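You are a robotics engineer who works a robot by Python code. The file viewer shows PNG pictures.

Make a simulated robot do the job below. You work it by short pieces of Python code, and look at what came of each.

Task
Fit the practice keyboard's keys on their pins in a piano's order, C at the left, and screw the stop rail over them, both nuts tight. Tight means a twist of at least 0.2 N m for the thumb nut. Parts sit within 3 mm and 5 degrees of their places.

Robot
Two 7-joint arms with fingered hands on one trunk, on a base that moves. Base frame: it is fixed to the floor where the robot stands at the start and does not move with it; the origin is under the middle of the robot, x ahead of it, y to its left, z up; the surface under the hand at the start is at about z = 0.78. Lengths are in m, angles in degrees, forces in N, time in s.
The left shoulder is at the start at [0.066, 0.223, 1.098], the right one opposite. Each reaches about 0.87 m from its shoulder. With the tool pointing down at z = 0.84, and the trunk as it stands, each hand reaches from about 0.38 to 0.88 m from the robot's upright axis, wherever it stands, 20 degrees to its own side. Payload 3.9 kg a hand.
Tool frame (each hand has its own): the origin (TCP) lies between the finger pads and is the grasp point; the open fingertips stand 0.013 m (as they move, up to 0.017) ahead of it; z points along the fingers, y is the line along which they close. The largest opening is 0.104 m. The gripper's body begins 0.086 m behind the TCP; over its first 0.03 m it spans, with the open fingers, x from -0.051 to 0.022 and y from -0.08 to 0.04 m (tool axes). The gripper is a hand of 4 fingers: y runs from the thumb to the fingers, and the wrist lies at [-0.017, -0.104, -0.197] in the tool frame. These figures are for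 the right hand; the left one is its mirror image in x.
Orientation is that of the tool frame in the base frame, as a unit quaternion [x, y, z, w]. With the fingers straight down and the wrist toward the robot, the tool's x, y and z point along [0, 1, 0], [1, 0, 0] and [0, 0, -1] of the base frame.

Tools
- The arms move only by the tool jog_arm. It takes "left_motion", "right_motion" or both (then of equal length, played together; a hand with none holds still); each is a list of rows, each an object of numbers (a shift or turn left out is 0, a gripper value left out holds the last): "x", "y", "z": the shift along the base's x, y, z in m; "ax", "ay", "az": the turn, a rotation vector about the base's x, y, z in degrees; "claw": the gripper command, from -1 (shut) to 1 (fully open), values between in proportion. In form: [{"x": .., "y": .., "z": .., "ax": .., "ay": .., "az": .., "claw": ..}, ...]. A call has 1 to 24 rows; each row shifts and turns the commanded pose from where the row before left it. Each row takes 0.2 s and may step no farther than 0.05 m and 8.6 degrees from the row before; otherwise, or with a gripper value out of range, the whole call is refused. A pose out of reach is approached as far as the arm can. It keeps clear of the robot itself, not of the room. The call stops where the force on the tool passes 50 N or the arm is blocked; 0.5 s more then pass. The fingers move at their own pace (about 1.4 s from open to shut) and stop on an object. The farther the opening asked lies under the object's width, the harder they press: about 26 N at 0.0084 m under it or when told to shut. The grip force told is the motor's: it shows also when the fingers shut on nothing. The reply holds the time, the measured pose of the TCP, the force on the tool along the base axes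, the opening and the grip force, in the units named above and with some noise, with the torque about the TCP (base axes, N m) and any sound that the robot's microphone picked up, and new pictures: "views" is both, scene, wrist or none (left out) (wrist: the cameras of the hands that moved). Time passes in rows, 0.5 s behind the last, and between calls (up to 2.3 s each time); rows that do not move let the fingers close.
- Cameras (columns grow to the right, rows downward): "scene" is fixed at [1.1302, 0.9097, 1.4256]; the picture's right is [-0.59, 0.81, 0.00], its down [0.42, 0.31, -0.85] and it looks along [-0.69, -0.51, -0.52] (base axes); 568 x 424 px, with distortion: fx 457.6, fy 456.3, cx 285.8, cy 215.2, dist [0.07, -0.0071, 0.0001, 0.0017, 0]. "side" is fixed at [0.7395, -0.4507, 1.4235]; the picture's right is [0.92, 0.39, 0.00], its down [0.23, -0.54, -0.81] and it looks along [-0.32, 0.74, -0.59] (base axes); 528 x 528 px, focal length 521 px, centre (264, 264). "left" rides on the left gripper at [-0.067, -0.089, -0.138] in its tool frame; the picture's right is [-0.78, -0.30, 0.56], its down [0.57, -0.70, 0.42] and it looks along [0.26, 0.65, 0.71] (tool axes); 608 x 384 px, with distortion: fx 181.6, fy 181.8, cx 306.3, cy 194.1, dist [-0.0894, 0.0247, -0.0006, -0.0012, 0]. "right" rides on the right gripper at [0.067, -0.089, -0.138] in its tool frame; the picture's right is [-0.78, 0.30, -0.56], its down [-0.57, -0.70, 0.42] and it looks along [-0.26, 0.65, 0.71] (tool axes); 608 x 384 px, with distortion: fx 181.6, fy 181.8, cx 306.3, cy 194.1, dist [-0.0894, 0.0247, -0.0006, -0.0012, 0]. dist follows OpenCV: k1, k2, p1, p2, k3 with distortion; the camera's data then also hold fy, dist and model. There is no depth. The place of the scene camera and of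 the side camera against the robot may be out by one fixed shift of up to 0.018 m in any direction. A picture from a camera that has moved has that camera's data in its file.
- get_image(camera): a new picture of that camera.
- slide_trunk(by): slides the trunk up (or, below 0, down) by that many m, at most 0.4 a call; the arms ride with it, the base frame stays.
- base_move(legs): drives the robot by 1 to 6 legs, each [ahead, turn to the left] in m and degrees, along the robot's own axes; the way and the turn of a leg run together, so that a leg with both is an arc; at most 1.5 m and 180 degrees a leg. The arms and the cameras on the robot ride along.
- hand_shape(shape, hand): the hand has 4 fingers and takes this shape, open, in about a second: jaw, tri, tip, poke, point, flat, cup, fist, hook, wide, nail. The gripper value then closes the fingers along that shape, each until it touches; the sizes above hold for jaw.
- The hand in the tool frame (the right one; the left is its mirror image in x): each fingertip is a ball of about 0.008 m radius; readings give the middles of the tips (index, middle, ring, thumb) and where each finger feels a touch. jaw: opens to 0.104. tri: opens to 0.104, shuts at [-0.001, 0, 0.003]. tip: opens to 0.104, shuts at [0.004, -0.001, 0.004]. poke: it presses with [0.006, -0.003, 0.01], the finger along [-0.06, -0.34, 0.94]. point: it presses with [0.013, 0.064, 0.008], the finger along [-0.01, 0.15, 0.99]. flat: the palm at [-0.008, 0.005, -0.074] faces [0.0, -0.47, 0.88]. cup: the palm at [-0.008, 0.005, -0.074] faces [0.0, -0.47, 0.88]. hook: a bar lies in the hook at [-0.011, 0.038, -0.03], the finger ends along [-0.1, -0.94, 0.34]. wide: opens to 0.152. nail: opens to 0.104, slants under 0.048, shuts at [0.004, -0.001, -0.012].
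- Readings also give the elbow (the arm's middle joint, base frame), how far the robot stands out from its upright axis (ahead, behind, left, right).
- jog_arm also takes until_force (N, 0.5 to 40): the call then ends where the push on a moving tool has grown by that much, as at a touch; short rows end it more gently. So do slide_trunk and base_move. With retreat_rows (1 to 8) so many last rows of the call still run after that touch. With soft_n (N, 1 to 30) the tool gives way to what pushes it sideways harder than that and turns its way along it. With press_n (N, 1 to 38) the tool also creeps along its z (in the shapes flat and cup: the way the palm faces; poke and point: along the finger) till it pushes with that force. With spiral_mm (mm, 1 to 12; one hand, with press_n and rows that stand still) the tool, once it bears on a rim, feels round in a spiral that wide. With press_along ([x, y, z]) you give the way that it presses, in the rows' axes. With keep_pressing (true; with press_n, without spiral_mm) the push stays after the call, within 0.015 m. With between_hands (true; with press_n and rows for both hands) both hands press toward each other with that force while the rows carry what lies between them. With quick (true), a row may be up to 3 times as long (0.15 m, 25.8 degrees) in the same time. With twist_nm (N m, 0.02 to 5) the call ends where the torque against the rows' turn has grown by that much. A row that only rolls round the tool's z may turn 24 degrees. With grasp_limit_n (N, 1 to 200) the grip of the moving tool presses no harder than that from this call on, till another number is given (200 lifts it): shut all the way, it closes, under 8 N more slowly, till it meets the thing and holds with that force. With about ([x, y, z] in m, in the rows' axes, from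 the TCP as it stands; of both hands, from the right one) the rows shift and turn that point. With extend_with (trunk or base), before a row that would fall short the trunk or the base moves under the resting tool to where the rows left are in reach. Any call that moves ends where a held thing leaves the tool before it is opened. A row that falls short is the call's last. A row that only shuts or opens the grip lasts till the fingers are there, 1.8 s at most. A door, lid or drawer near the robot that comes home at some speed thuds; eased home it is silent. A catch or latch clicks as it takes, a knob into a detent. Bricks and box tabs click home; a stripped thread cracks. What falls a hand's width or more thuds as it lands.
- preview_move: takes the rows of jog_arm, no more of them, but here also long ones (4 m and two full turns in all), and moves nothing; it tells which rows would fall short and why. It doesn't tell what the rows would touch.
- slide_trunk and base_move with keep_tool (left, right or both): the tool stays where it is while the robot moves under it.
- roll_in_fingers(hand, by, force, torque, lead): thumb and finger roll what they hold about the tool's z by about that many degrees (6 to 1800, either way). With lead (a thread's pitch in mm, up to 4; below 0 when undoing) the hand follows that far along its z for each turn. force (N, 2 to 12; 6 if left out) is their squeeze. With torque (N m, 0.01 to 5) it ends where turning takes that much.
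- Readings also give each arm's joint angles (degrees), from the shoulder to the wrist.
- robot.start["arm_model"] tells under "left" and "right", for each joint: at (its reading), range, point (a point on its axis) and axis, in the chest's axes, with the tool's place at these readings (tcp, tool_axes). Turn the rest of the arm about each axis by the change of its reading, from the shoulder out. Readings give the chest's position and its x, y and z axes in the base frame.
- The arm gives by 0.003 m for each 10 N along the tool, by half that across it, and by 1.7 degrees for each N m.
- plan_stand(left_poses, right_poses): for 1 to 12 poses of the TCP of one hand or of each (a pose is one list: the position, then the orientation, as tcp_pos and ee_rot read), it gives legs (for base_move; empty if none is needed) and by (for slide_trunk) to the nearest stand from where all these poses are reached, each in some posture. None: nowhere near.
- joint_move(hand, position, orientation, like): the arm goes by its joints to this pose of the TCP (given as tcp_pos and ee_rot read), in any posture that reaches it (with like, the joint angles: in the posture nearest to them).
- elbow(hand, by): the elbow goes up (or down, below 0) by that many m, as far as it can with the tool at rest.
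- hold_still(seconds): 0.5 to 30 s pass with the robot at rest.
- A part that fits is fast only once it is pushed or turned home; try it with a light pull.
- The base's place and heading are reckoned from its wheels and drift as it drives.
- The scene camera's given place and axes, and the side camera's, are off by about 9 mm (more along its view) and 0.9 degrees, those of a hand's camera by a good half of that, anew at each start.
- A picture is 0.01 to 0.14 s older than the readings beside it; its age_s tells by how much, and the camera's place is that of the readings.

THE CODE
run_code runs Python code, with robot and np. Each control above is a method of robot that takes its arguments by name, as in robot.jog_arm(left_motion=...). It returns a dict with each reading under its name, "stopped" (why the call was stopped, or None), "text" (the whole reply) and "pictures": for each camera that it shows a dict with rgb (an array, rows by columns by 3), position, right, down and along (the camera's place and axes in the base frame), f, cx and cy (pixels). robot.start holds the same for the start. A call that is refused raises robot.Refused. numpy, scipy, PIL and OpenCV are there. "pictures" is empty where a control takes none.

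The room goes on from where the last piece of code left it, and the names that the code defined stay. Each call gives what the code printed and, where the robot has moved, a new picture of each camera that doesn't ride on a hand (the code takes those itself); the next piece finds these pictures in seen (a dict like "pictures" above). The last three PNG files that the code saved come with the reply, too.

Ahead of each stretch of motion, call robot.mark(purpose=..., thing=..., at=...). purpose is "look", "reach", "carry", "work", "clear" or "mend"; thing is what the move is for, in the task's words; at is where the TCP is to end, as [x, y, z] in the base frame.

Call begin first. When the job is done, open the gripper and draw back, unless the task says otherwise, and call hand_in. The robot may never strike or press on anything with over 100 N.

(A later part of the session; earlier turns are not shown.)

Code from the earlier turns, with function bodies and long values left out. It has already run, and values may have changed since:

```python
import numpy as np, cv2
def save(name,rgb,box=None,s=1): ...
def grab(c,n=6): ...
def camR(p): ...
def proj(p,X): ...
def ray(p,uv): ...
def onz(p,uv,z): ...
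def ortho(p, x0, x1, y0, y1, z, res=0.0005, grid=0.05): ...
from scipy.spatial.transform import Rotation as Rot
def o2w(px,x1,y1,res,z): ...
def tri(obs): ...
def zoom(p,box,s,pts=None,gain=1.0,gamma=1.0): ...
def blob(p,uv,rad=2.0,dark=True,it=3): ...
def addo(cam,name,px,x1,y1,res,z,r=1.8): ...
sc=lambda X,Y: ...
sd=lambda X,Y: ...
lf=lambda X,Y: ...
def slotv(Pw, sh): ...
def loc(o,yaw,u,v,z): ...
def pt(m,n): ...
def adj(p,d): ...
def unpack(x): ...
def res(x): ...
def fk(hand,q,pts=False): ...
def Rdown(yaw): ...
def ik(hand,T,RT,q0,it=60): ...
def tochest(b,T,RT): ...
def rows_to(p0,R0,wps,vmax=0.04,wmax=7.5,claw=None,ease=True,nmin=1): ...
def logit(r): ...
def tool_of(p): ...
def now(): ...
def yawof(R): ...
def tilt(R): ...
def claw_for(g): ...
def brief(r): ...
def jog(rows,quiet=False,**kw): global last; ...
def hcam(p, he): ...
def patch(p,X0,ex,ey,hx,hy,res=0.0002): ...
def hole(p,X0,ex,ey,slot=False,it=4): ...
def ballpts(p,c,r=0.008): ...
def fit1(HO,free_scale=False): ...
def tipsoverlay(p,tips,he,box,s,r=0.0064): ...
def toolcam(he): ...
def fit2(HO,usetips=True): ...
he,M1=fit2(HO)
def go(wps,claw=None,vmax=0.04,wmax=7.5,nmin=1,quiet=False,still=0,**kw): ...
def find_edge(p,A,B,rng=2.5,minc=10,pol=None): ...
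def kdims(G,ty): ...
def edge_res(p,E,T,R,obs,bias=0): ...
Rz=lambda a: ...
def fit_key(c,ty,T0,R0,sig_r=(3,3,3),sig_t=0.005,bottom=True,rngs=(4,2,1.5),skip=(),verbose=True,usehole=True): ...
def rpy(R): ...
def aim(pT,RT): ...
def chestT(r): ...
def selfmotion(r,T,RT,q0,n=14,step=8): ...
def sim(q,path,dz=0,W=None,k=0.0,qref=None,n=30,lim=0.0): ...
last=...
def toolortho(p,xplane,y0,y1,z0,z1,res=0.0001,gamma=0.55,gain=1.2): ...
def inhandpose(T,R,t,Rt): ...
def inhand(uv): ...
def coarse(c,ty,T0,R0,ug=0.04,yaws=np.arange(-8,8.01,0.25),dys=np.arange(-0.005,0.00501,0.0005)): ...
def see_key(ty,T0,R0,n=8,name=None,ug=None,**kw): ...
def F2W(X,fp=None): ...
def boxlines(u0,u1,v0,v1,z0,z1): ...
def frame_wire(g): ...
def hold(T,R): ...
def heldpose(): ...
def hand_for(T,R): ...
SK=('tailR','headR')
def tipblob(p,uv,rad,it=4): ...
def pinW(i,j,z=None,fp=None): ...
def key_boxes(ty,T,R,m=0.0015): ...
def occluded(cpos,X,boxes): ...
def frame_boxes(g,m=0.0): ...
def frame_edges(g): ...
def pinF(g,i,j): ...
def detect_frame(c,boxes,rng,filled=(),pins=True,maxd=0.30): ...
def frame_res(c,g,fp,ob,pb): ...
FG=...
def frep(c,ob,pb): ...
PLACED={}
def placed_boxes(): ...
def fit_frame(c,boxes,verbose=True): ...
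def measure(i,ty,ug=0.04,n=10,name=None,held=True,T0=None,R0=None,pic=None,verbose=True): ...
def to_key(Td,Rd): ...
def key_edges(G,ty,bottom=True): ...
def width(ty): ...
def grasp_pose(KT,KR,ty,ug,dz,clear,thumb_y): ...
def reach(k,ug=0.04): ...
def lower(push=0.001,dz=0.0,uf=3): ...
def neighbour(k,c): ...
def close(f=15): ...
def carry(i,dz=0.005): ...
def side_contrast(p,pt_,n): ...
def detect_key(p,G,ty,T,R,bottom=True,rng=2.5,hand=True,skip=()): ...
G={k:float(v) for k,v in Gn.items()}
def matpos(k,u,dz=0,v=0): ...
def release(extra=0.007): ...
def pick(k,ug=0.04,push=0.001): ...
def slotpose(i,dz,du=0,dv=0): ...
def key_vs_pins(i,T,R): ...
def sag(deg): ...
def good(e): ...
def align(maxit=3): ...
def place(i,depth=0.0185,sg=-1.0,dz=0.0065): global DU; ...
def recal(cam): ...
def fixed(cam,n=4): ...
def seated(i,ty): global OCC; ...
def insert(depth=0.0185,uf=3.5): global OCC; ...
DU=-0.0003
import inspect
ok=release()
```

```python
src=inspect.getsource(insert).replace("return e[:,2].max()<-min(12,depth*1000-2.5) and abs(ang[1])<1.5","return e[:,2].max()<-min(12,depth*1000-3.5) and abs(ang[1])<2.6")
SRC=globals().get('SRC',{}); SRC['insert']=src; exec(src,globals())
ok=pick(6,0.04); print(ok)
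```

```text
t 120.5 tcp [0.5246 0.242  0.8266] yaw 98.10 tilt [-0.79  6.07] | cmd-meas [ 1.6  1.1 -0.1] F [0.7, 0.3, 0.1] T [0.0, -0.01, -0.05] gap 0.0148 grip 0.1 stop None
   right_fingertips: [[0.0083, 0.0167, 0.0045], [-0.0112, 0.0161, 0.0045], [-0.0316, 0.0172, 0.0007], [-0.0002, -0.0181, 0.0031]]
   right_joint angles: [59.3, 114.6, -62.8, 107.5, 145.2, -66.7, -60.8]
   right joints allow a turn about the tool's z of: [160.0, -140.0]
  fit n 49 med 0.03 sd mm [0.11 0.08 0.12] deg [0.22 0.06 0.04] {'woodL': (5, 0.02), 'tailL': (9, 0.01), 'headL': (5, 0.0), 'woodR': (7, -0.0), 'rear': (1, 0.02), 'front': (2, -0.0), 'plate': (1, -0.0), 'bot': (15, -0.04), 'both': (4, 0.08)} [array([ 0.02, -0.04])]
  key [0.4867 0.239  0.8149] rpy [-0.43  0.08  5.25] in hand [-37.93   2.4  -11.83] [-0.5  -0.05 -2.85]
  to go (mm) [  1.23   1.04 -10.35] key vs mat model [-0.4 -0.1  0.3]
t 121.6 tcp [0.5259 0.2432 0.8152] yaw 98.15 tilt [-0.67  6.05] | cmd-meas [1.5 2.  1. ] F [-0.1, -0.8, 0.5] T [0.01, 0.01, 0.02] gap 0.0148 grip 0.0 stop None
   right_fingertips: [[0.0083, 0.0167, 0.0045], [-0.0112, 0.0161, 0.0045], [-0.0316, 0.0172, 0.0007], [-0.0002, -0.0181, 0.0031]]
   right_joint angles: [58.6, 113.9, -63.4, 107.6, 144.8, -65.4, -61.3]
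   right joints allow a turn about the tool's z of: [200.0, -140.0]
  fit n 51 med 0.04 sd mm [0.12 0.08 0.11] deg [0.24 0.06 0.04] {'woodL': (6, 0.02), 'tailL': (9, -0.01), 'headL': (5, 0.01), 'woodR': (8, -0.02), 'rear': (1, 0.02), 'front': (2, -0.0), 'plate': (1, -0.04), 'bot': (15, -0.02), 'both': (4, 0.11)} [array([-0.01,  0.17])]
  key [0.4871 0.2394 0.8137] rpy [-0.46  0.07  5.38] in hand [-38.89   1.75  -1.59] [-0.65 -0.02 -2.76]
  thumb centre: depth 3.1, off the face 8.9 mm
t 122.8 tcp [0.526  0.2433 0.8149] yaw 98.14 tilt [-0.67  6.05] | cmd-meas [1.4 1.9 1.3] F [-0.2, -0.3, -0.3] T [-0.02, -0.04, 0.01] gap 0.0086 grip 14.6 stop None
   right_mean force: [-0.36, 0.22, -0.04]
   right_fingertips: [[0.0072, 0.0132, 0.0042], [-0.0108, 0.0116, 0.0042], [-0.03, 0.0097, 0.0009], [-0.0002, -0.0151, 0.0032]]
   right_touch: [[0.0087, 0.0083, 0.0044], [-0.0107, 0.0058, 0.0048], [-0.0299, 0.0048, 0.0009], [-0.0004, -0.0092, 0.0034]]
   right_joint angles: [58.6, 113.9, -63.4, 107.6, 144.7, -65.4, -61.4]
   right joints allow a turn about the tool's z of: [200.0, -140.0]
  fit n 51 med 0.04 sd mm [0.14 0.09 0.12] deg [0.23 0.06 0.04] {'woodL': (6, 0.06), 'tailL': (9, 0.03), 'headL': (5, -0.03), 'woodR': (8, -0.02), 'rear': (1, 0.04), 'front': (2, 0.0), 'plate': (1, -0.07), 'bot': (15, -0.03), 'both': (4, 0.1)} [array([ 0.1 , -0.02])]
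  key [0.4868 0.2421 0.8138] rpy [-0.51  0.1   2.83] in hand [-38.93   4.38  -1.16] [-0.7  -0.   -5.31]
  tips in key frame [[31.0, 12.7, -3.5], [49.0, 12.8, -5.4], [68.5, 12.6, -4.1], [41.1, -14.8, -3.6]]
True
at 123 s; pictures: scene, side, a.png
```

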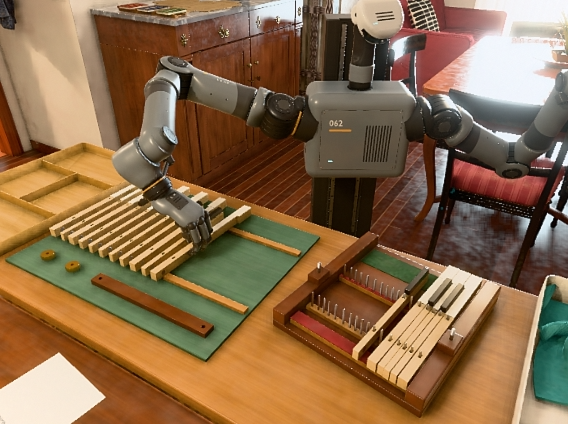

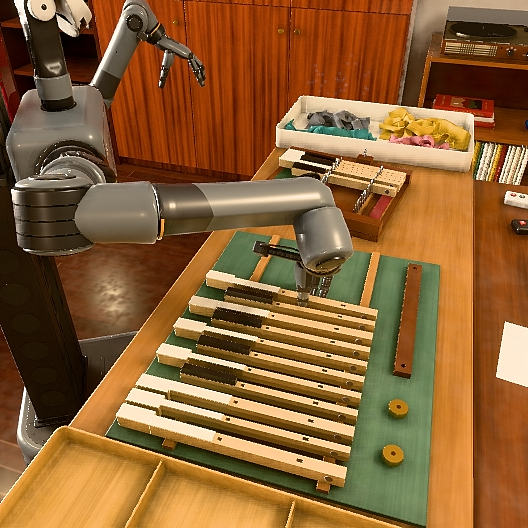

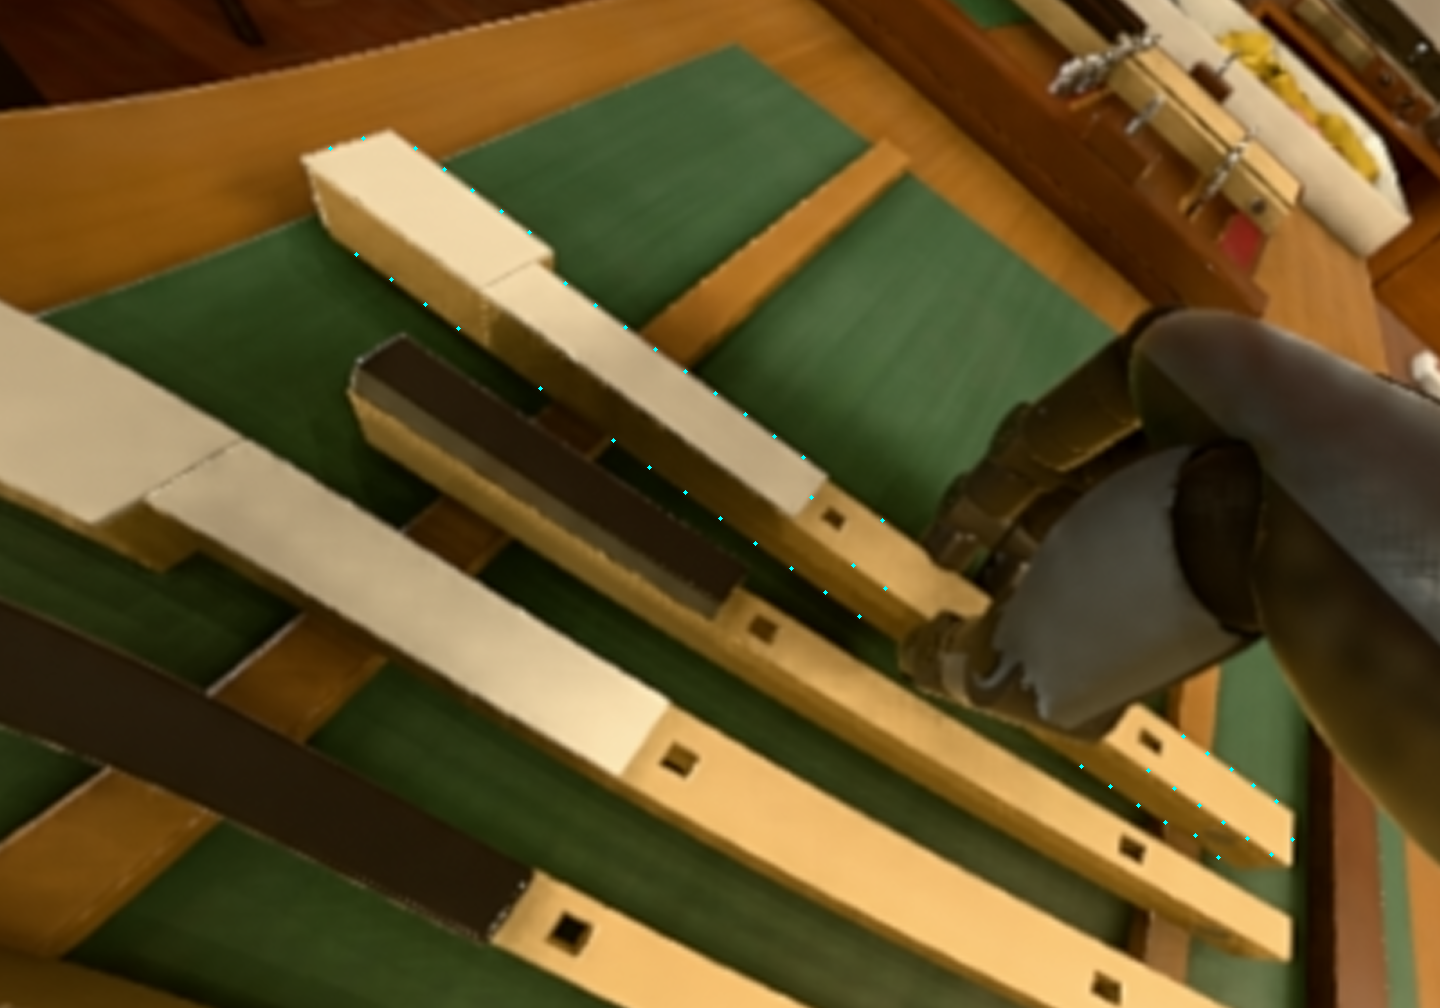

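```python
ok=place(11,depth=0.0185,sg=-1.0); print(ok)
```

```text
t 126.6 tcp [0.47   0.6381 0.8661] yaw 91.33 tilt [0.82 7.22] | cmd-meas [ 0.6  0.  -0.2] F [0.1, -0.3, -0.8] T [-0.01, 0.01, 0.0] gap 0.0091 grip 15.0 stop None
   right_fingertips: [[0.0076, 0.0141, 0.0037], [-0.0108, 0.0116, 0.0042], [-0.0306, 0.0105, 0.0], [0.0, -0.0138, 0.0032]]
   right_touch: [[0.0081, 0.0087, 0.0046], [-0.0118, 0.0067, 0.0036], [-0.0292, 0.0042, -0.0001], [0.0002, -0.009, 0.003]]
   right_joint angles: [83.6, 57.8, -66.7, 93.0, 105.0, -58.0, -2.0]
   right joints allow a turn about the tool's z of: [160.0, -70.0]
  fit n 50 med 0.03 sd mm [0.15 0.08 0.11] deg [0.23 0.06 0.04] {'woodL': (6, 0.01), 'tailL': (9, 0.0), 'headL': (5, -0.04), 'woodR': (8, 0.02), 'rear': (1, 0.01), 'front': (2, 0.01), 'plate': (1, -0.06), 'bot': (15, -0.0), 'both': (3, 0.05)} [array([ 0.17, -0.05])]
  frame: edges 46 pins 10 cam corr [-1.04 -0.59 -1.26] [ 0.15 -0.01 -0.04] sd [0.4  0.24 0.17] med px 0.08
  in hand [-38.71   4.95  -1.56] [-0.59 -0.86 -6.03] | holes-pins (u,v,z): front [-0.82 -0.76  6.71] back [-0.82 -1.76  5.88] rpy [ 0.42  0.43 -0.52]
  in hand [-38.73   4.95  -1.56] [-0.57 -0.87 -6.04] | holes-pins (u,v,z): front [0.06 0.66 2.22] back [ 0.06 -0.44  2.27] rpy [ 0.09 -0.03 -0.58]
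  in hand [-38.79   5.07  -1.67] [-0.61 -0.78 -5.96] | holes-pins (u,v,z): front [ 0.14 -0.25  0.94] back [0.13 0.51 0.82] rpy [-0.01  0.06  0.4 ]
  inserted: front [  0.7   0.1 -18.9] back [  0.7   0.5 -19. ] shift in hand [-0.   0.2 -0. ] [-0.1 -0.  -0.1] F [0.2, -0.3, -1.2] 
  after release: front [  0.6  -0.1 -31.9] back [  0.6   0.1 -31.9] [ 0.  -0.   0.1] n 53 SEATED
True
at 132 s; pictures: scene, side, a.png, b.png
```

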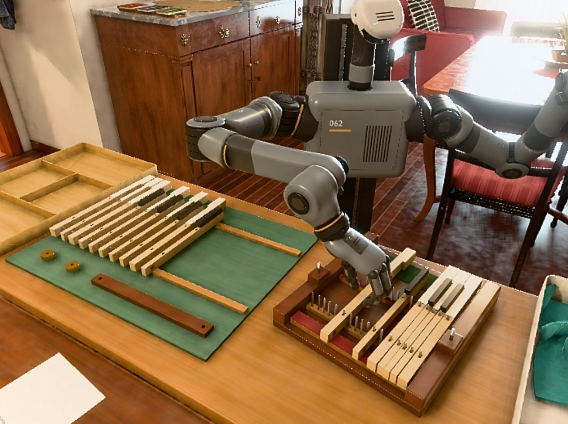

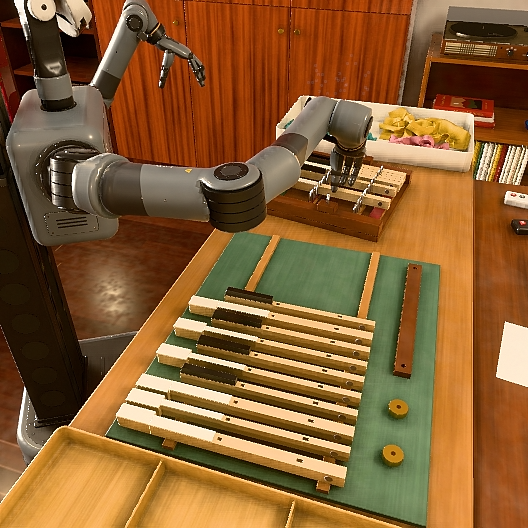

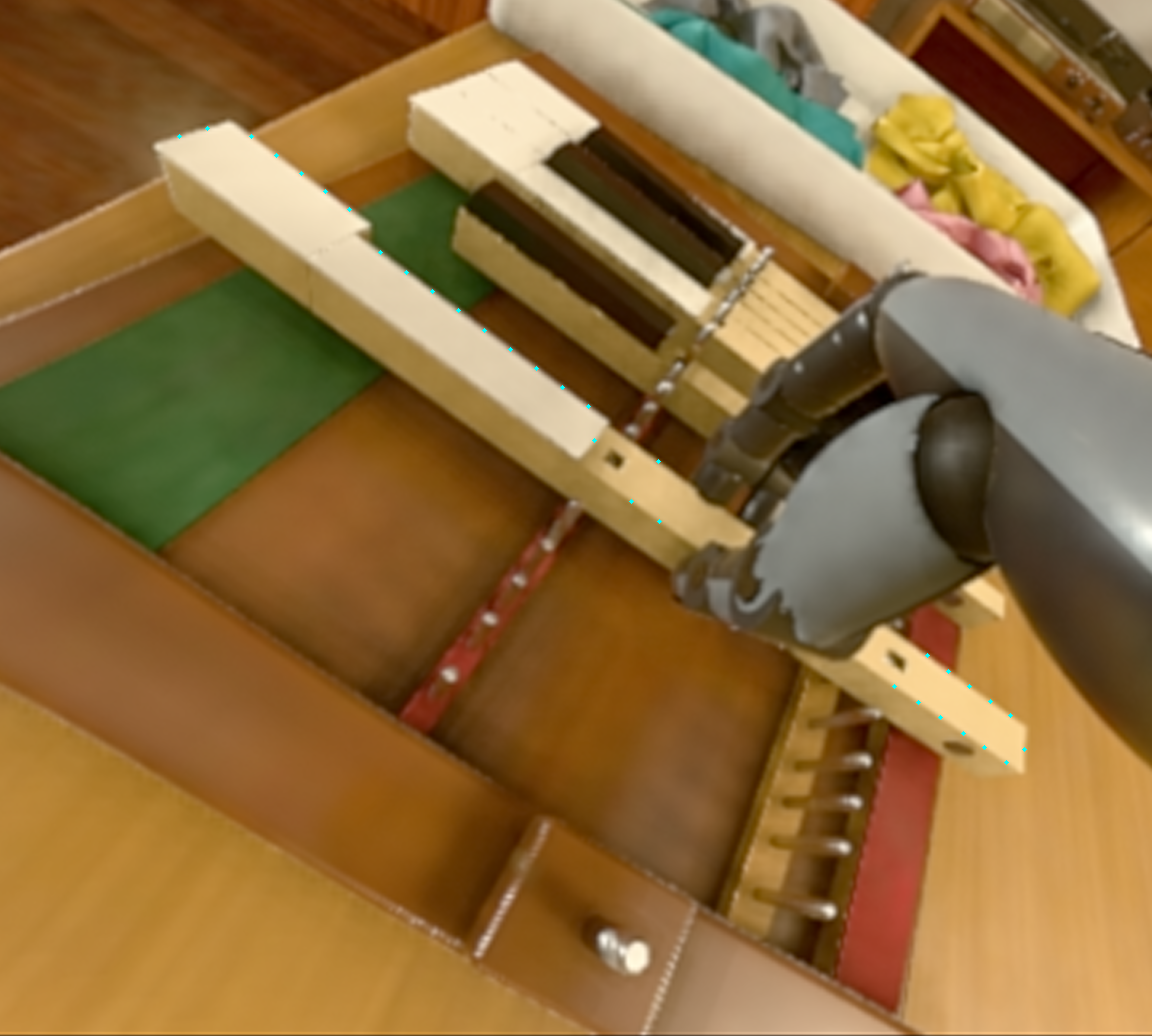

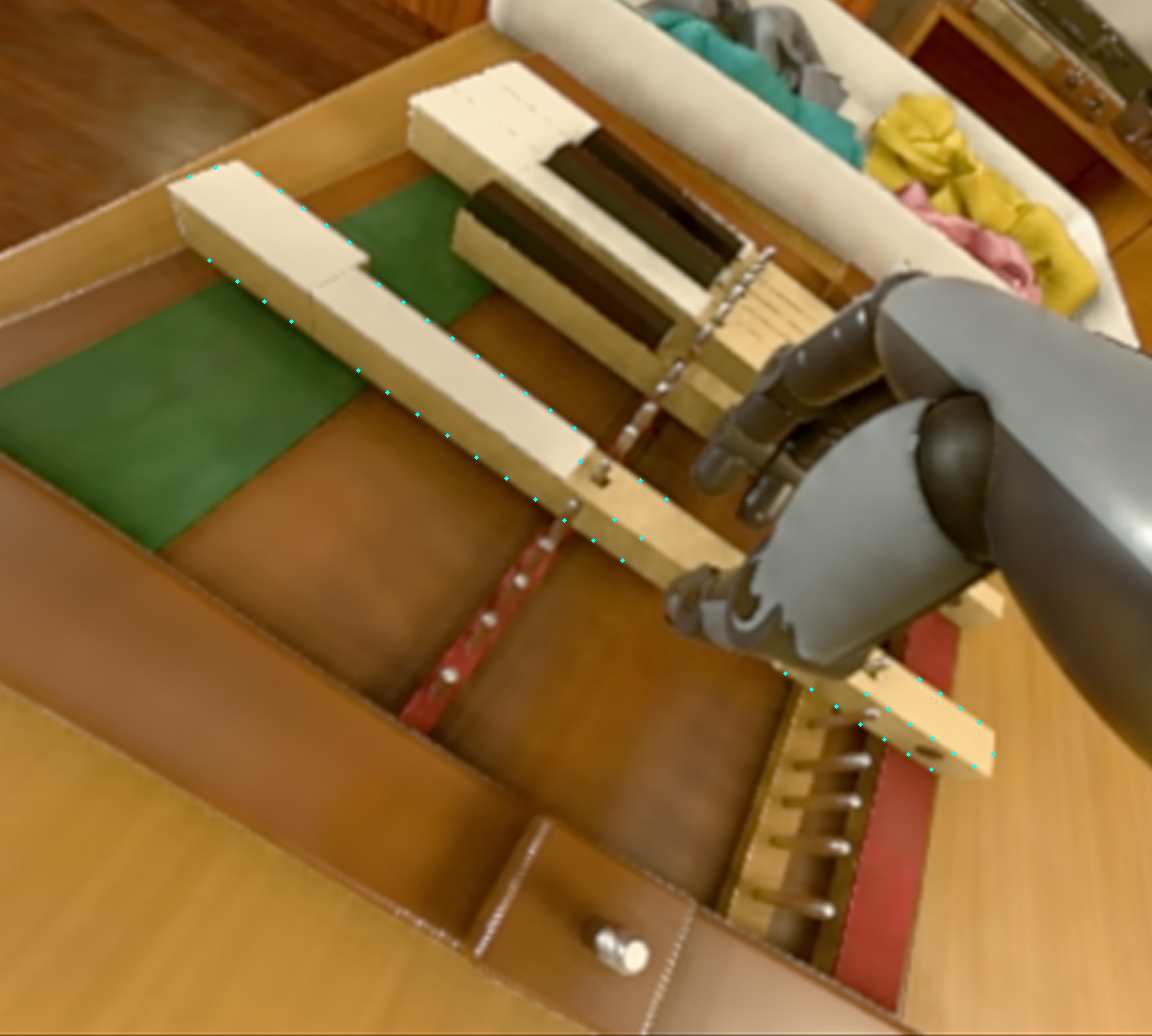

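```python
ok=pick(7,0.04); print(ok)
```

```text
t 134.8 tcp [0.5271 0.2129 0.8267] yaw 97.96 tilt [-0.76  6.28] | cmd-meas [ 2.  -1.6 -0.2] F [-0.6, -0.2, -0.7] T [0.01, 0.01, -0.02] gap 0.0117 grip 0.0 stop None
   right_fingertips: [[0.0076, 0.0145, 0.0037], [-0.0117, 0.014, 0.0044], [-0.0312, 0.0149, -0.0002], [0.0003, -0.0145, 0.0031]]
   right_joint angles: [57.1, 117.0, -63.0, 105.2, 147.7, -69.0, -65.5]
   right joints allow a turn about the tool's z of: [220.0, -130.0]
  fit n 38 med 0.06 sd mm [0.23 0.14 0.26] deg [0.23 0.14 0.08] {'woodL': (7, 0.02), 'woodR': (7, -0.07), 'rear': (1, 0.0), 'bside': (7, 0.12), 'bot': (15, 0.01), 'bfront': (1, 0.0)} [array([ 0.07, -0.17])]
  key [0.4887 0.2085 0.8149] rpy [-0.5  -0.19  5.01] in hand [-38.57   0.94 -12.04] [-0.61 -0.51 -2.95]
  to go (mm) [  0.84  -1.45 -10.42] key vs mat model [-1.2  1.2  0.3]
t 135.9 tcp [0.5289 0.2108 0.8166] yaw 98.10 tilt [-0.89  5.56] | cmd-meas [ 1.  -0.  -0.6] F [0.7, 0.9, 0.2] T [0.0, 0.02, 0.01] gap 0.0117 grip 0.0 stop None
   right_fingertips: [[0.0076, 0.0145, 0.0037], [-0.0117, 0.014, 0.0044], [-0.0312, 0.0149, -0.0002], [0.0003, -0.0145, 0.0031]]
   right_touch: [-, -, -, [-0.0001, -0.021, 0.0026]]
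   right_joint angles: [56.4, 116.9, -63.6, 105.7, 147.2, -67.3, -66.5]
   right joints allow a turn about the tool's z of: [220.0, -130.0]
  fit n 37 med 0.07 sd mm [0.26 0.16 0.26] deg [0.29 0.15 0.09] {'woodL': (6, 0.05), 'woodR': (8, -0.1), 'rear': (1, 0.0), 'bside': (7, 0.18), 'bot': (14, -0.01), 'bfront': (1, 0.01)} [array([ 0.1 , -0.12])]
  key [0.4898 0.2077 0.815 ] rpy [-1.96 -0.02  5.23] in hand [-39.16   2.37  -1.4 ] [-1.88  0.36 -2.87]
  thumb centre: depth 3.3, off the face 8.6 mm
t 136.9 tcp [0.5288 0.2107 0.8164] yaw 98.09 tilt [-0.9   5.56] | cmd-meas [ 1.1  0.1 -0.3] F [-0.2, 0.0, 0.3] T [-0.01, -0.02, 0.02] gap 0.0049 grip 15.2 stop None
   right_mean force: [0.18, 0.11, 0.4]
   right_fingertips: [[0.0081, 0.0109, 0.0032], [-0.011, 0.0091, 0.0038], [-0.0309, 0.0081, 0.0013], [0.0005, -0.0111, 0.0027]]
   right_touch: [[0.0087, 0.0066, 0.0039], [-0.0113, 0.0035, 0.0043], [-0.029, 0.0015, 0.0005], [-0.0011, -0.0054, 0.0032]]
   right_joint angles: [56.4, 116.9, -63.7, 105.8, 147.2, -67.3, -66.5]
   right joints allow a turn about the tool's z of: [220.0, -130.0]
  fit n 36 med 0.06 sd mm [0.22 0.16 0.23] deg [0.27 0.12 0.09] {'woodL': (6, 0.06), 'woodR': (8, -0.06), 'rear': (1, 0.01), 'bside': (7, 0.11), 'bot': (13, 0.0), 'bfront': (1, 0.01)} [array([ 0.06, -0.08])]
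  key [0.4895 0.2111 0.8149] rpy [-2.72  0.    1.77] in hand [-38.84   5.93  -1.22] [-2.65  0.38 -6.32]
  tips in key frame [[30.4, 9.3, -1.9], [49.4, 9.7, -4.4], [69.4, 10.9, -3.8], [40.4, -11.7, -3.1]]
True
at 137 s; pictures: scene, side, a.png
```

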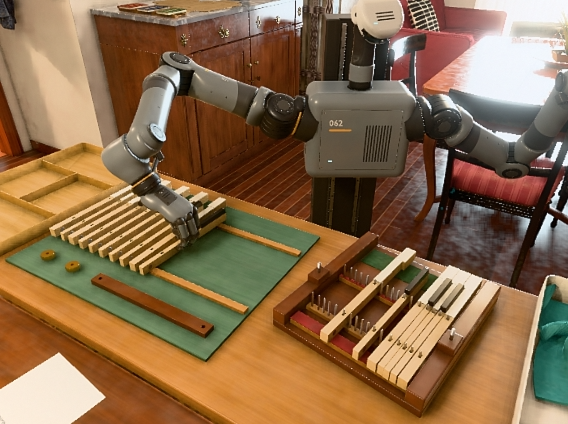

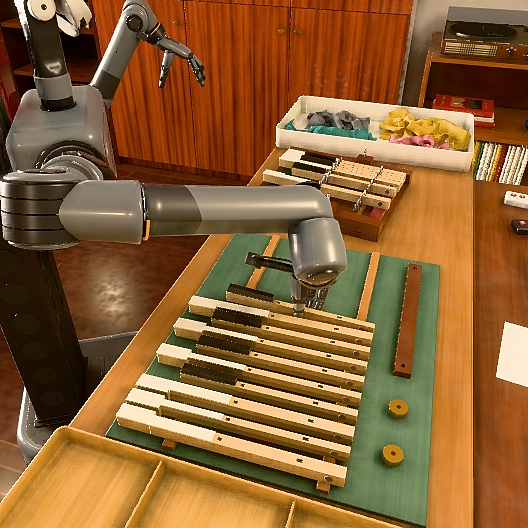

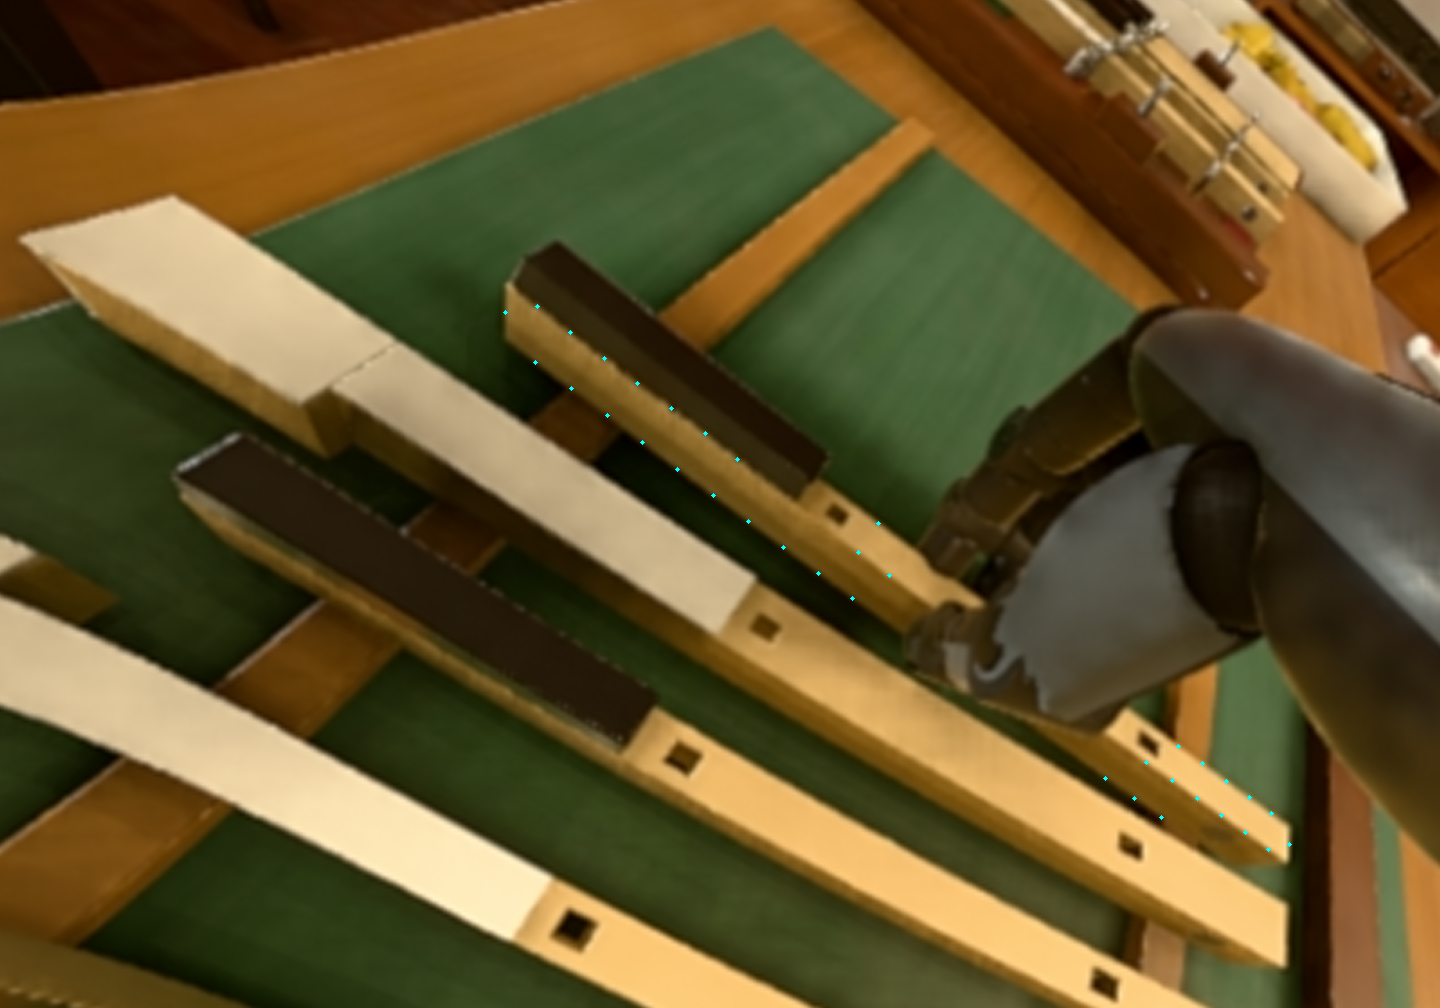

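```python
ok=place(8,depth=0.0185,sg=-1.0); print(ok)
```

```text
t 141.0 tcp [0.4731 0.6763 0.8658] yaw 92.06 tilt [2.59 6.31] | cmd-meas [ 0.4 -1.   0.2] F [0.8, 0.1, -1.5] T [-0.01, 0.05, 0.0] gap 0.0048 grip 15.1 stop None
   right_fingertips: [[0.0081, 0.0109, 0.0032], [-0.011, 0.0091, 0.0038], [-0.0295, 0.0074, -0.0003], [0.0005, -0.0111, 0.0027]]
   right_touch: [[0.0077, 0.0061, 0.0034], [-0.0102, 0.0037, 0.0035], [-0.0281, 0.0029, 0.0004], [-0.0015, -0.0061, 0.0027]]
   right_joint angles: [84.5, 51.1, -66.4, 85.8, 103.4, -57.2, -4.0]
   right joints allow a turn about the tool's z of: [150.0, -50.0]
  fit n 38 med 0.06 sd mm [0.23 0.16 0.23] deg [0.31 0.13 0.09] {'woodL': (6, 0.01), 'woodR': (8, -0.06), 'rear': (1, -0.01), 'bside': (7, 0.03), 'bot': (15, -0.06), 'bfront': (1, 0.03)} [array([-0.01,  0.28])]
  frame: edges 30 pins 13 cam corr [-0.73 -1.34 -0.62] [ 0.23 -0.    0.  ] sd [0.27 0.23 0.15] med px 0.09
  in hand [-38.95   6.41  -1.92] [-2.35 -0.75 -7.38] | holes-pins (u,v,z): front [-0.53 -0.13  6.5 ] back [-0.55 -2.27  6.81] rpy [ 0.65 -0.16 -1.12]
  in hand [-39.06   6.43  -1.9 ] [-2.16 -0.75 -7.4 ] | holes-pins (u,v,z): front [0.15 0.39 2.18] back [0.15 0.57 1.88] rpy [0.03 0.16 0.1 ]
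  inserted: front [ 0.2  1.3 -7.4] back [ 0.2 -1.  -8.8] shift in hand [0.4 2.9 0.4] [ 0.1  0.5 -1.3] F [1.6, 0.1, 0.5] stopped
  did not run on
False
at 144 s; pictures: scene, side, a.png
```

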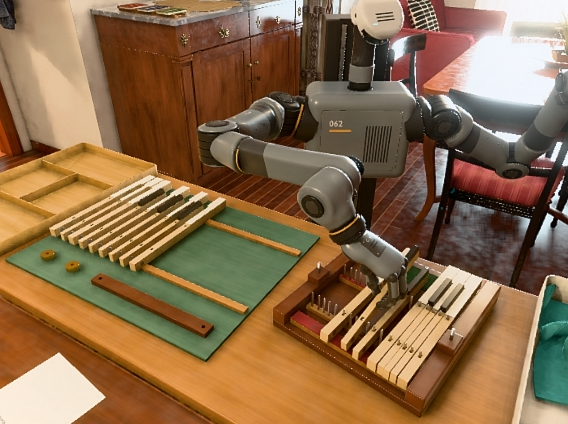

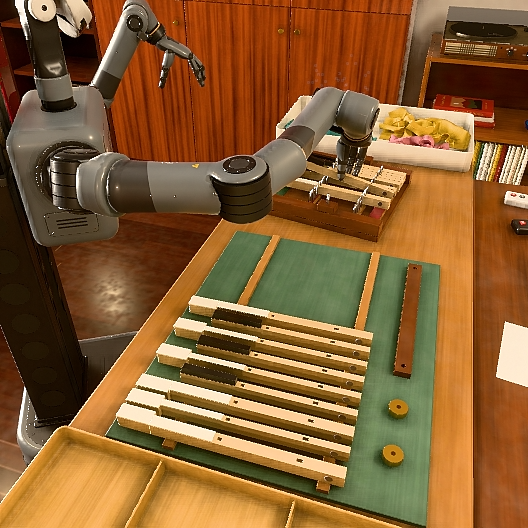

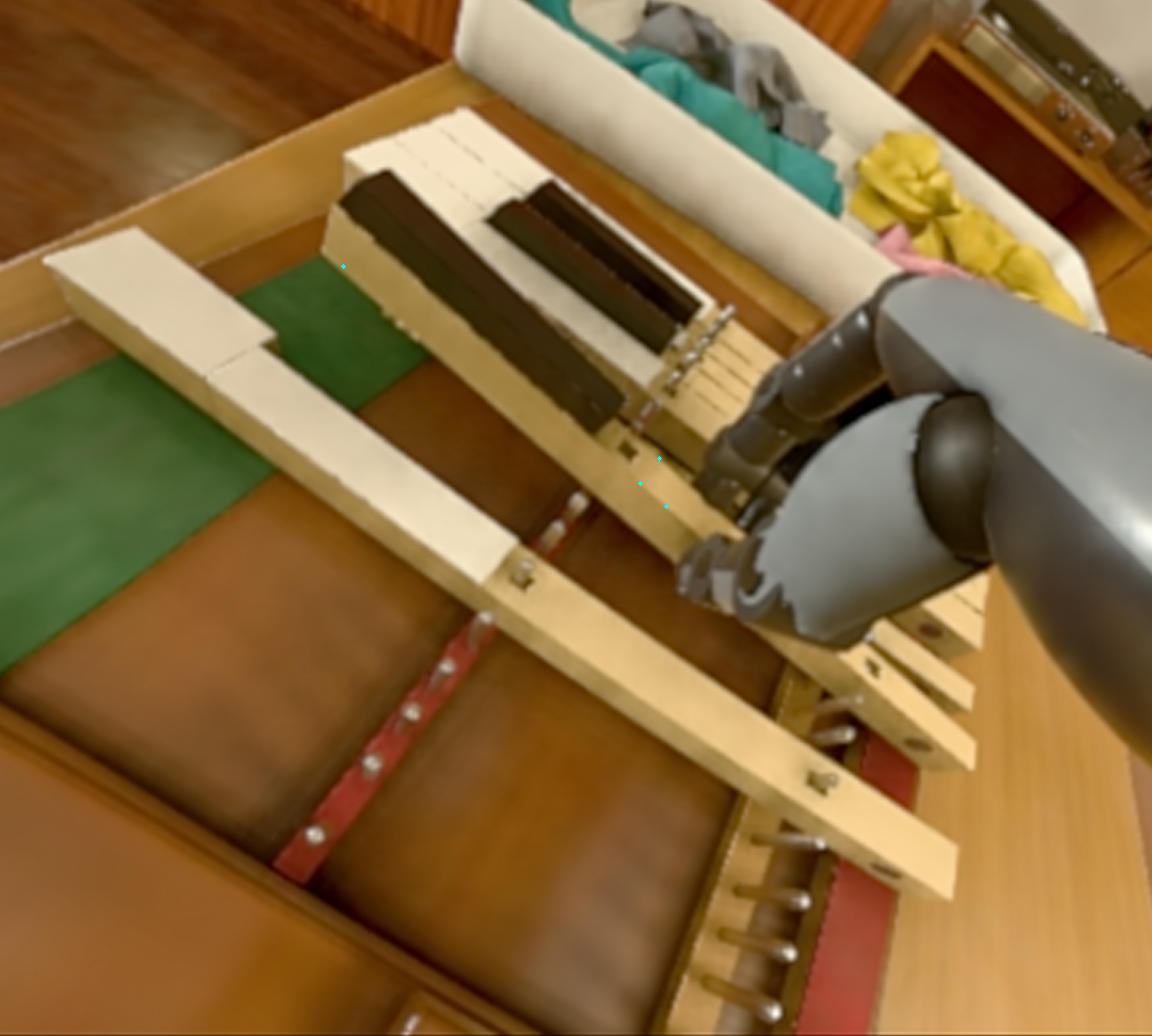

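```python
brief(last)
p=grab('right',10); c=hcam(p,he); T0,R0=heldpose(); t,Rt=tool_of(p)
best=[]
for pit in np.arange(0,14,1.0):
    g=np.array([0.04,0,-0.003]); R1=R0@Rot.from_euler('y',pit,degrees=True).as_matrix(); T1=T0+R0@g-R1@g
    try:
        T,R,ob=fit_key(c,'b',T1,R1,verbose=False,skip=SK,sig_r=(3,3,3),sig_t=0.003)
        best.append((len(ob),pit,T,R)); print(pit,len(ob),rpy(R0.T@R).round(1))
    except Exception as ex: print(pit,ex)
```

```text
t 144.0 tcp [0.4734 0.6751 0.8524] yaw 93.30 tilt [1.7  6.77] | cmd-meas [0. 0. 0.] F [1.6, 0.1, 0.5] T [0.03, 0.04, 0.02] gap 0.0037 grip 15.4 stop stopped in row 8 (right hand): the force on the tool changed by as much as was asked; the commanded pose now lies on the row's line, as far along as the tool got
   right_fingertips: [[0.0073, 0.0114, 0.004], [-0.011, 0.0091, 0.0038], [-0.0304, 0.0083, -0.0002], [-0.0003, -0.0111, 0.003]]
   right_touch: [[0.0078, 0.0063, 0.0037], [-0.0115, 0.0034, 0.0045], [-0.0291, 0.0017, 0.0021], [-0.001, -0.0071, 0.0031]]
   right_joint angles: [83.3, 49.9, -66.2, 84.3, 103.8, -57.8, -6.2]
   right joints allow a turn about the tool's z of: [150.0, -50.0]
   stopped in row 8 (right hand): the force on the tool changed by as much as was asked; the commanded pose now lies on the row's line, as far along as the tool got
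0.0 23 [0.3 9.9 1.4]
1.0 35 [-0.   9.6  1.2]
2.0 34 [0.1 9.7 1.2]
3.0 37 [-0.3  8.9  0.8]
4.0 37 [-0.3  8.9  0.8]
5.0 37 [-0.3  8.9  0.8]
6.0 37 [-0.3  8.9  0.8]
7.0 37 [-0.3  8.9  0.8]
8.0 37 [-0.3  8.9  0.8]
9.0 37 [-0.3  8.9  0.8]
10.0 37 [-0.3  8.9  0.8]
11.0 37 [-0.3  8.9  0.8]
12.0 37 [-0.3  8.9  0.8]
13.0 36 [0.2 9.5 1.1]
at 144 s; pictures: none, as the robot has not moved
```

```python
T,R=best[6][2:]
T,R,ob=fit_key(c,'b',T,R,skip=SK,rngs=(2.5,1.5))
d,fo,pb=fit_frame(c,key_boxes('b',T,R,0.002)+placed_boxes(),True); c2=adj(c,d)
Rd=Rot.from_rotvec(d[3:]).as_matrix(); T2=c2['position']+Rd@(T-c['position']); R2=Rd@R
e,ang=key_vs_pins(8,T2,R2); print(e.round(2),ang.round(2),DU)
print(inhandpose(T,R,t,Rt)[0]*1000,rpy(inhandpose(T,R,t,Rt)[1]))
save('a.png',zoom(c2,(150,90,400,320),5,[o[2] for o in ob]+[o[2] for o in fo]+[o[2] for o in pb],gamma=0.7))
pc=grab('scene',8); save('b.png',zoom(pc,(320,230,450,380),7))
ps=grab('side',8); save('c.png',zoom(ps,(270,130,410,240),8))
print(G, FG)
for i,(ty,T_,R_) in sorted(PLACED.items()):
    e_,a_=key_vs_pins(i,T_,R_); print(i,ty,(e_+[DU*1000,0,0]).round(2).tolist(),a_.round(2))
```

```text
fit n 39 med 0.04 sd mm [0.18 0.16 0.22] deg [0.25 0.11 0.08] {'woodL': (6, 0.01), 'woodR': (8, -0.07), 'rear': (1, -0.01), 'bside': (7, 0.07), 'bot': (16, -0.0), 'bfront': (1, 0.01)} [array([-0.02,  0.09])]
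  frame: edges 24 pins 14 cam corr [ 0.02 -0.5  -1.64] [ 0.19  0.05 -0.03] sd [0.24 0.21 0.16] med px 0.1
[[ -1.5   -1.95  -1.29]
 [ -2.9   -0.37 -18.76]] [-0.2   9.14  0.83] 0.0
[-37.80780221   6.31702254   4.36432929] [-2.4031266   8.17692536 -6.9998382 ]
{'wW': 0.016100158025198284, 'wN': 0.009883160770140247, 'wB': 0.010672527257381504, 'wH': 0.02213880392074631, 'uF': -0.15061459886981649, 'uH': -0.1, 'uR': 0.16988489384099525, 'h': 0.019836058222359898, 'uP': -0.007878900584481787, 'uBF': -0.09824385605632763, 'zP': 0.0017133752653212444, 'hs': 0.11} {'uF': -0.159, 'uB': 0.18, 'vo': 0.149, 'vi': 0.1213, 'zT': 0.78, 'zB': 0.792, 'zc': 0.8205, 'g0': np.float64(-0.13963285414471358), 'g1': np.float64(-0.07961061769489979), 'zg': np.float64(0.7958139419858424), 'r0': -0.006, 'r1': 0.006, 'zr': 0.802, 'zf': 0.804, 'b0': np.float64(0.10029729811285733), 'b1': 0.118, 'zb': np.float64(0.7992039374979448), 'k0': np.float64(0.13801807334585295), 'k1': np.float64(0.16334548582282987), 'zk': np.float64(0.8072645304574593), 'l0': 0.035, 'l1': 0.075, 'zl': 0.838, 'zp': np.float64(0.8376533638570289), 'vs': 0.1348, 'us': 0.055, 'zs': 0.863, 'Pw': np.float64(0.023442986270892037), 'sh': np.float64(0.0030587377205356617), 'f0': -0.004, 'f1': 0.005, 'zBf': 0.792, 'zgF': 0.794, 'voL': np.float64(0.14919446348850973), 'voR': np.float64(0.14906634395343712), 'viR': np.float64(0.11953070422894839), 'viL': np.float64(0.11834641098025057), 'zcL': np.float64(0.819972699986275), 'zcR': np.float64(0.8199764814082472), 'du1': 0.11, 'dv1': 0.0, 'zp1': np.float64(0.8369683980359818)}
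0 C [[-0.36, 0.06, -31.99], [-0.37, 0.77, -31.91]] [-0.26 -0.04  0.37]
1 b [[1.0, 0.0, -32.3], [1.0, 0.0, -32.3]] [0. 0. 0.]
2 D [[0.57, 0.22, -32.32], [0.57, 0.07, -32.22]] [-0.31 -0.05 -0.08]
3 b [[-1.24, 0.33, -32.56], [-1.24, 0.17, -31.79]] [-0.12 -0.4  -0.08]
4 E [[0.26, 0.53, -32.12], [0.26, -0.09, -31.92]] [-0.09 -0.11 -0.32]
6 b [[-0.93, 0.06, -31.96], [-0.93, 0.45, -32.18]] [0.19 0.11 0.2 ]
11 E [[0.58, -0.09, -31.93], [0.58, 0.12, -31.86]] [ 0.01 -0.04  0.11]
at 144 s; pictures: a.png, b.png, c.png
```

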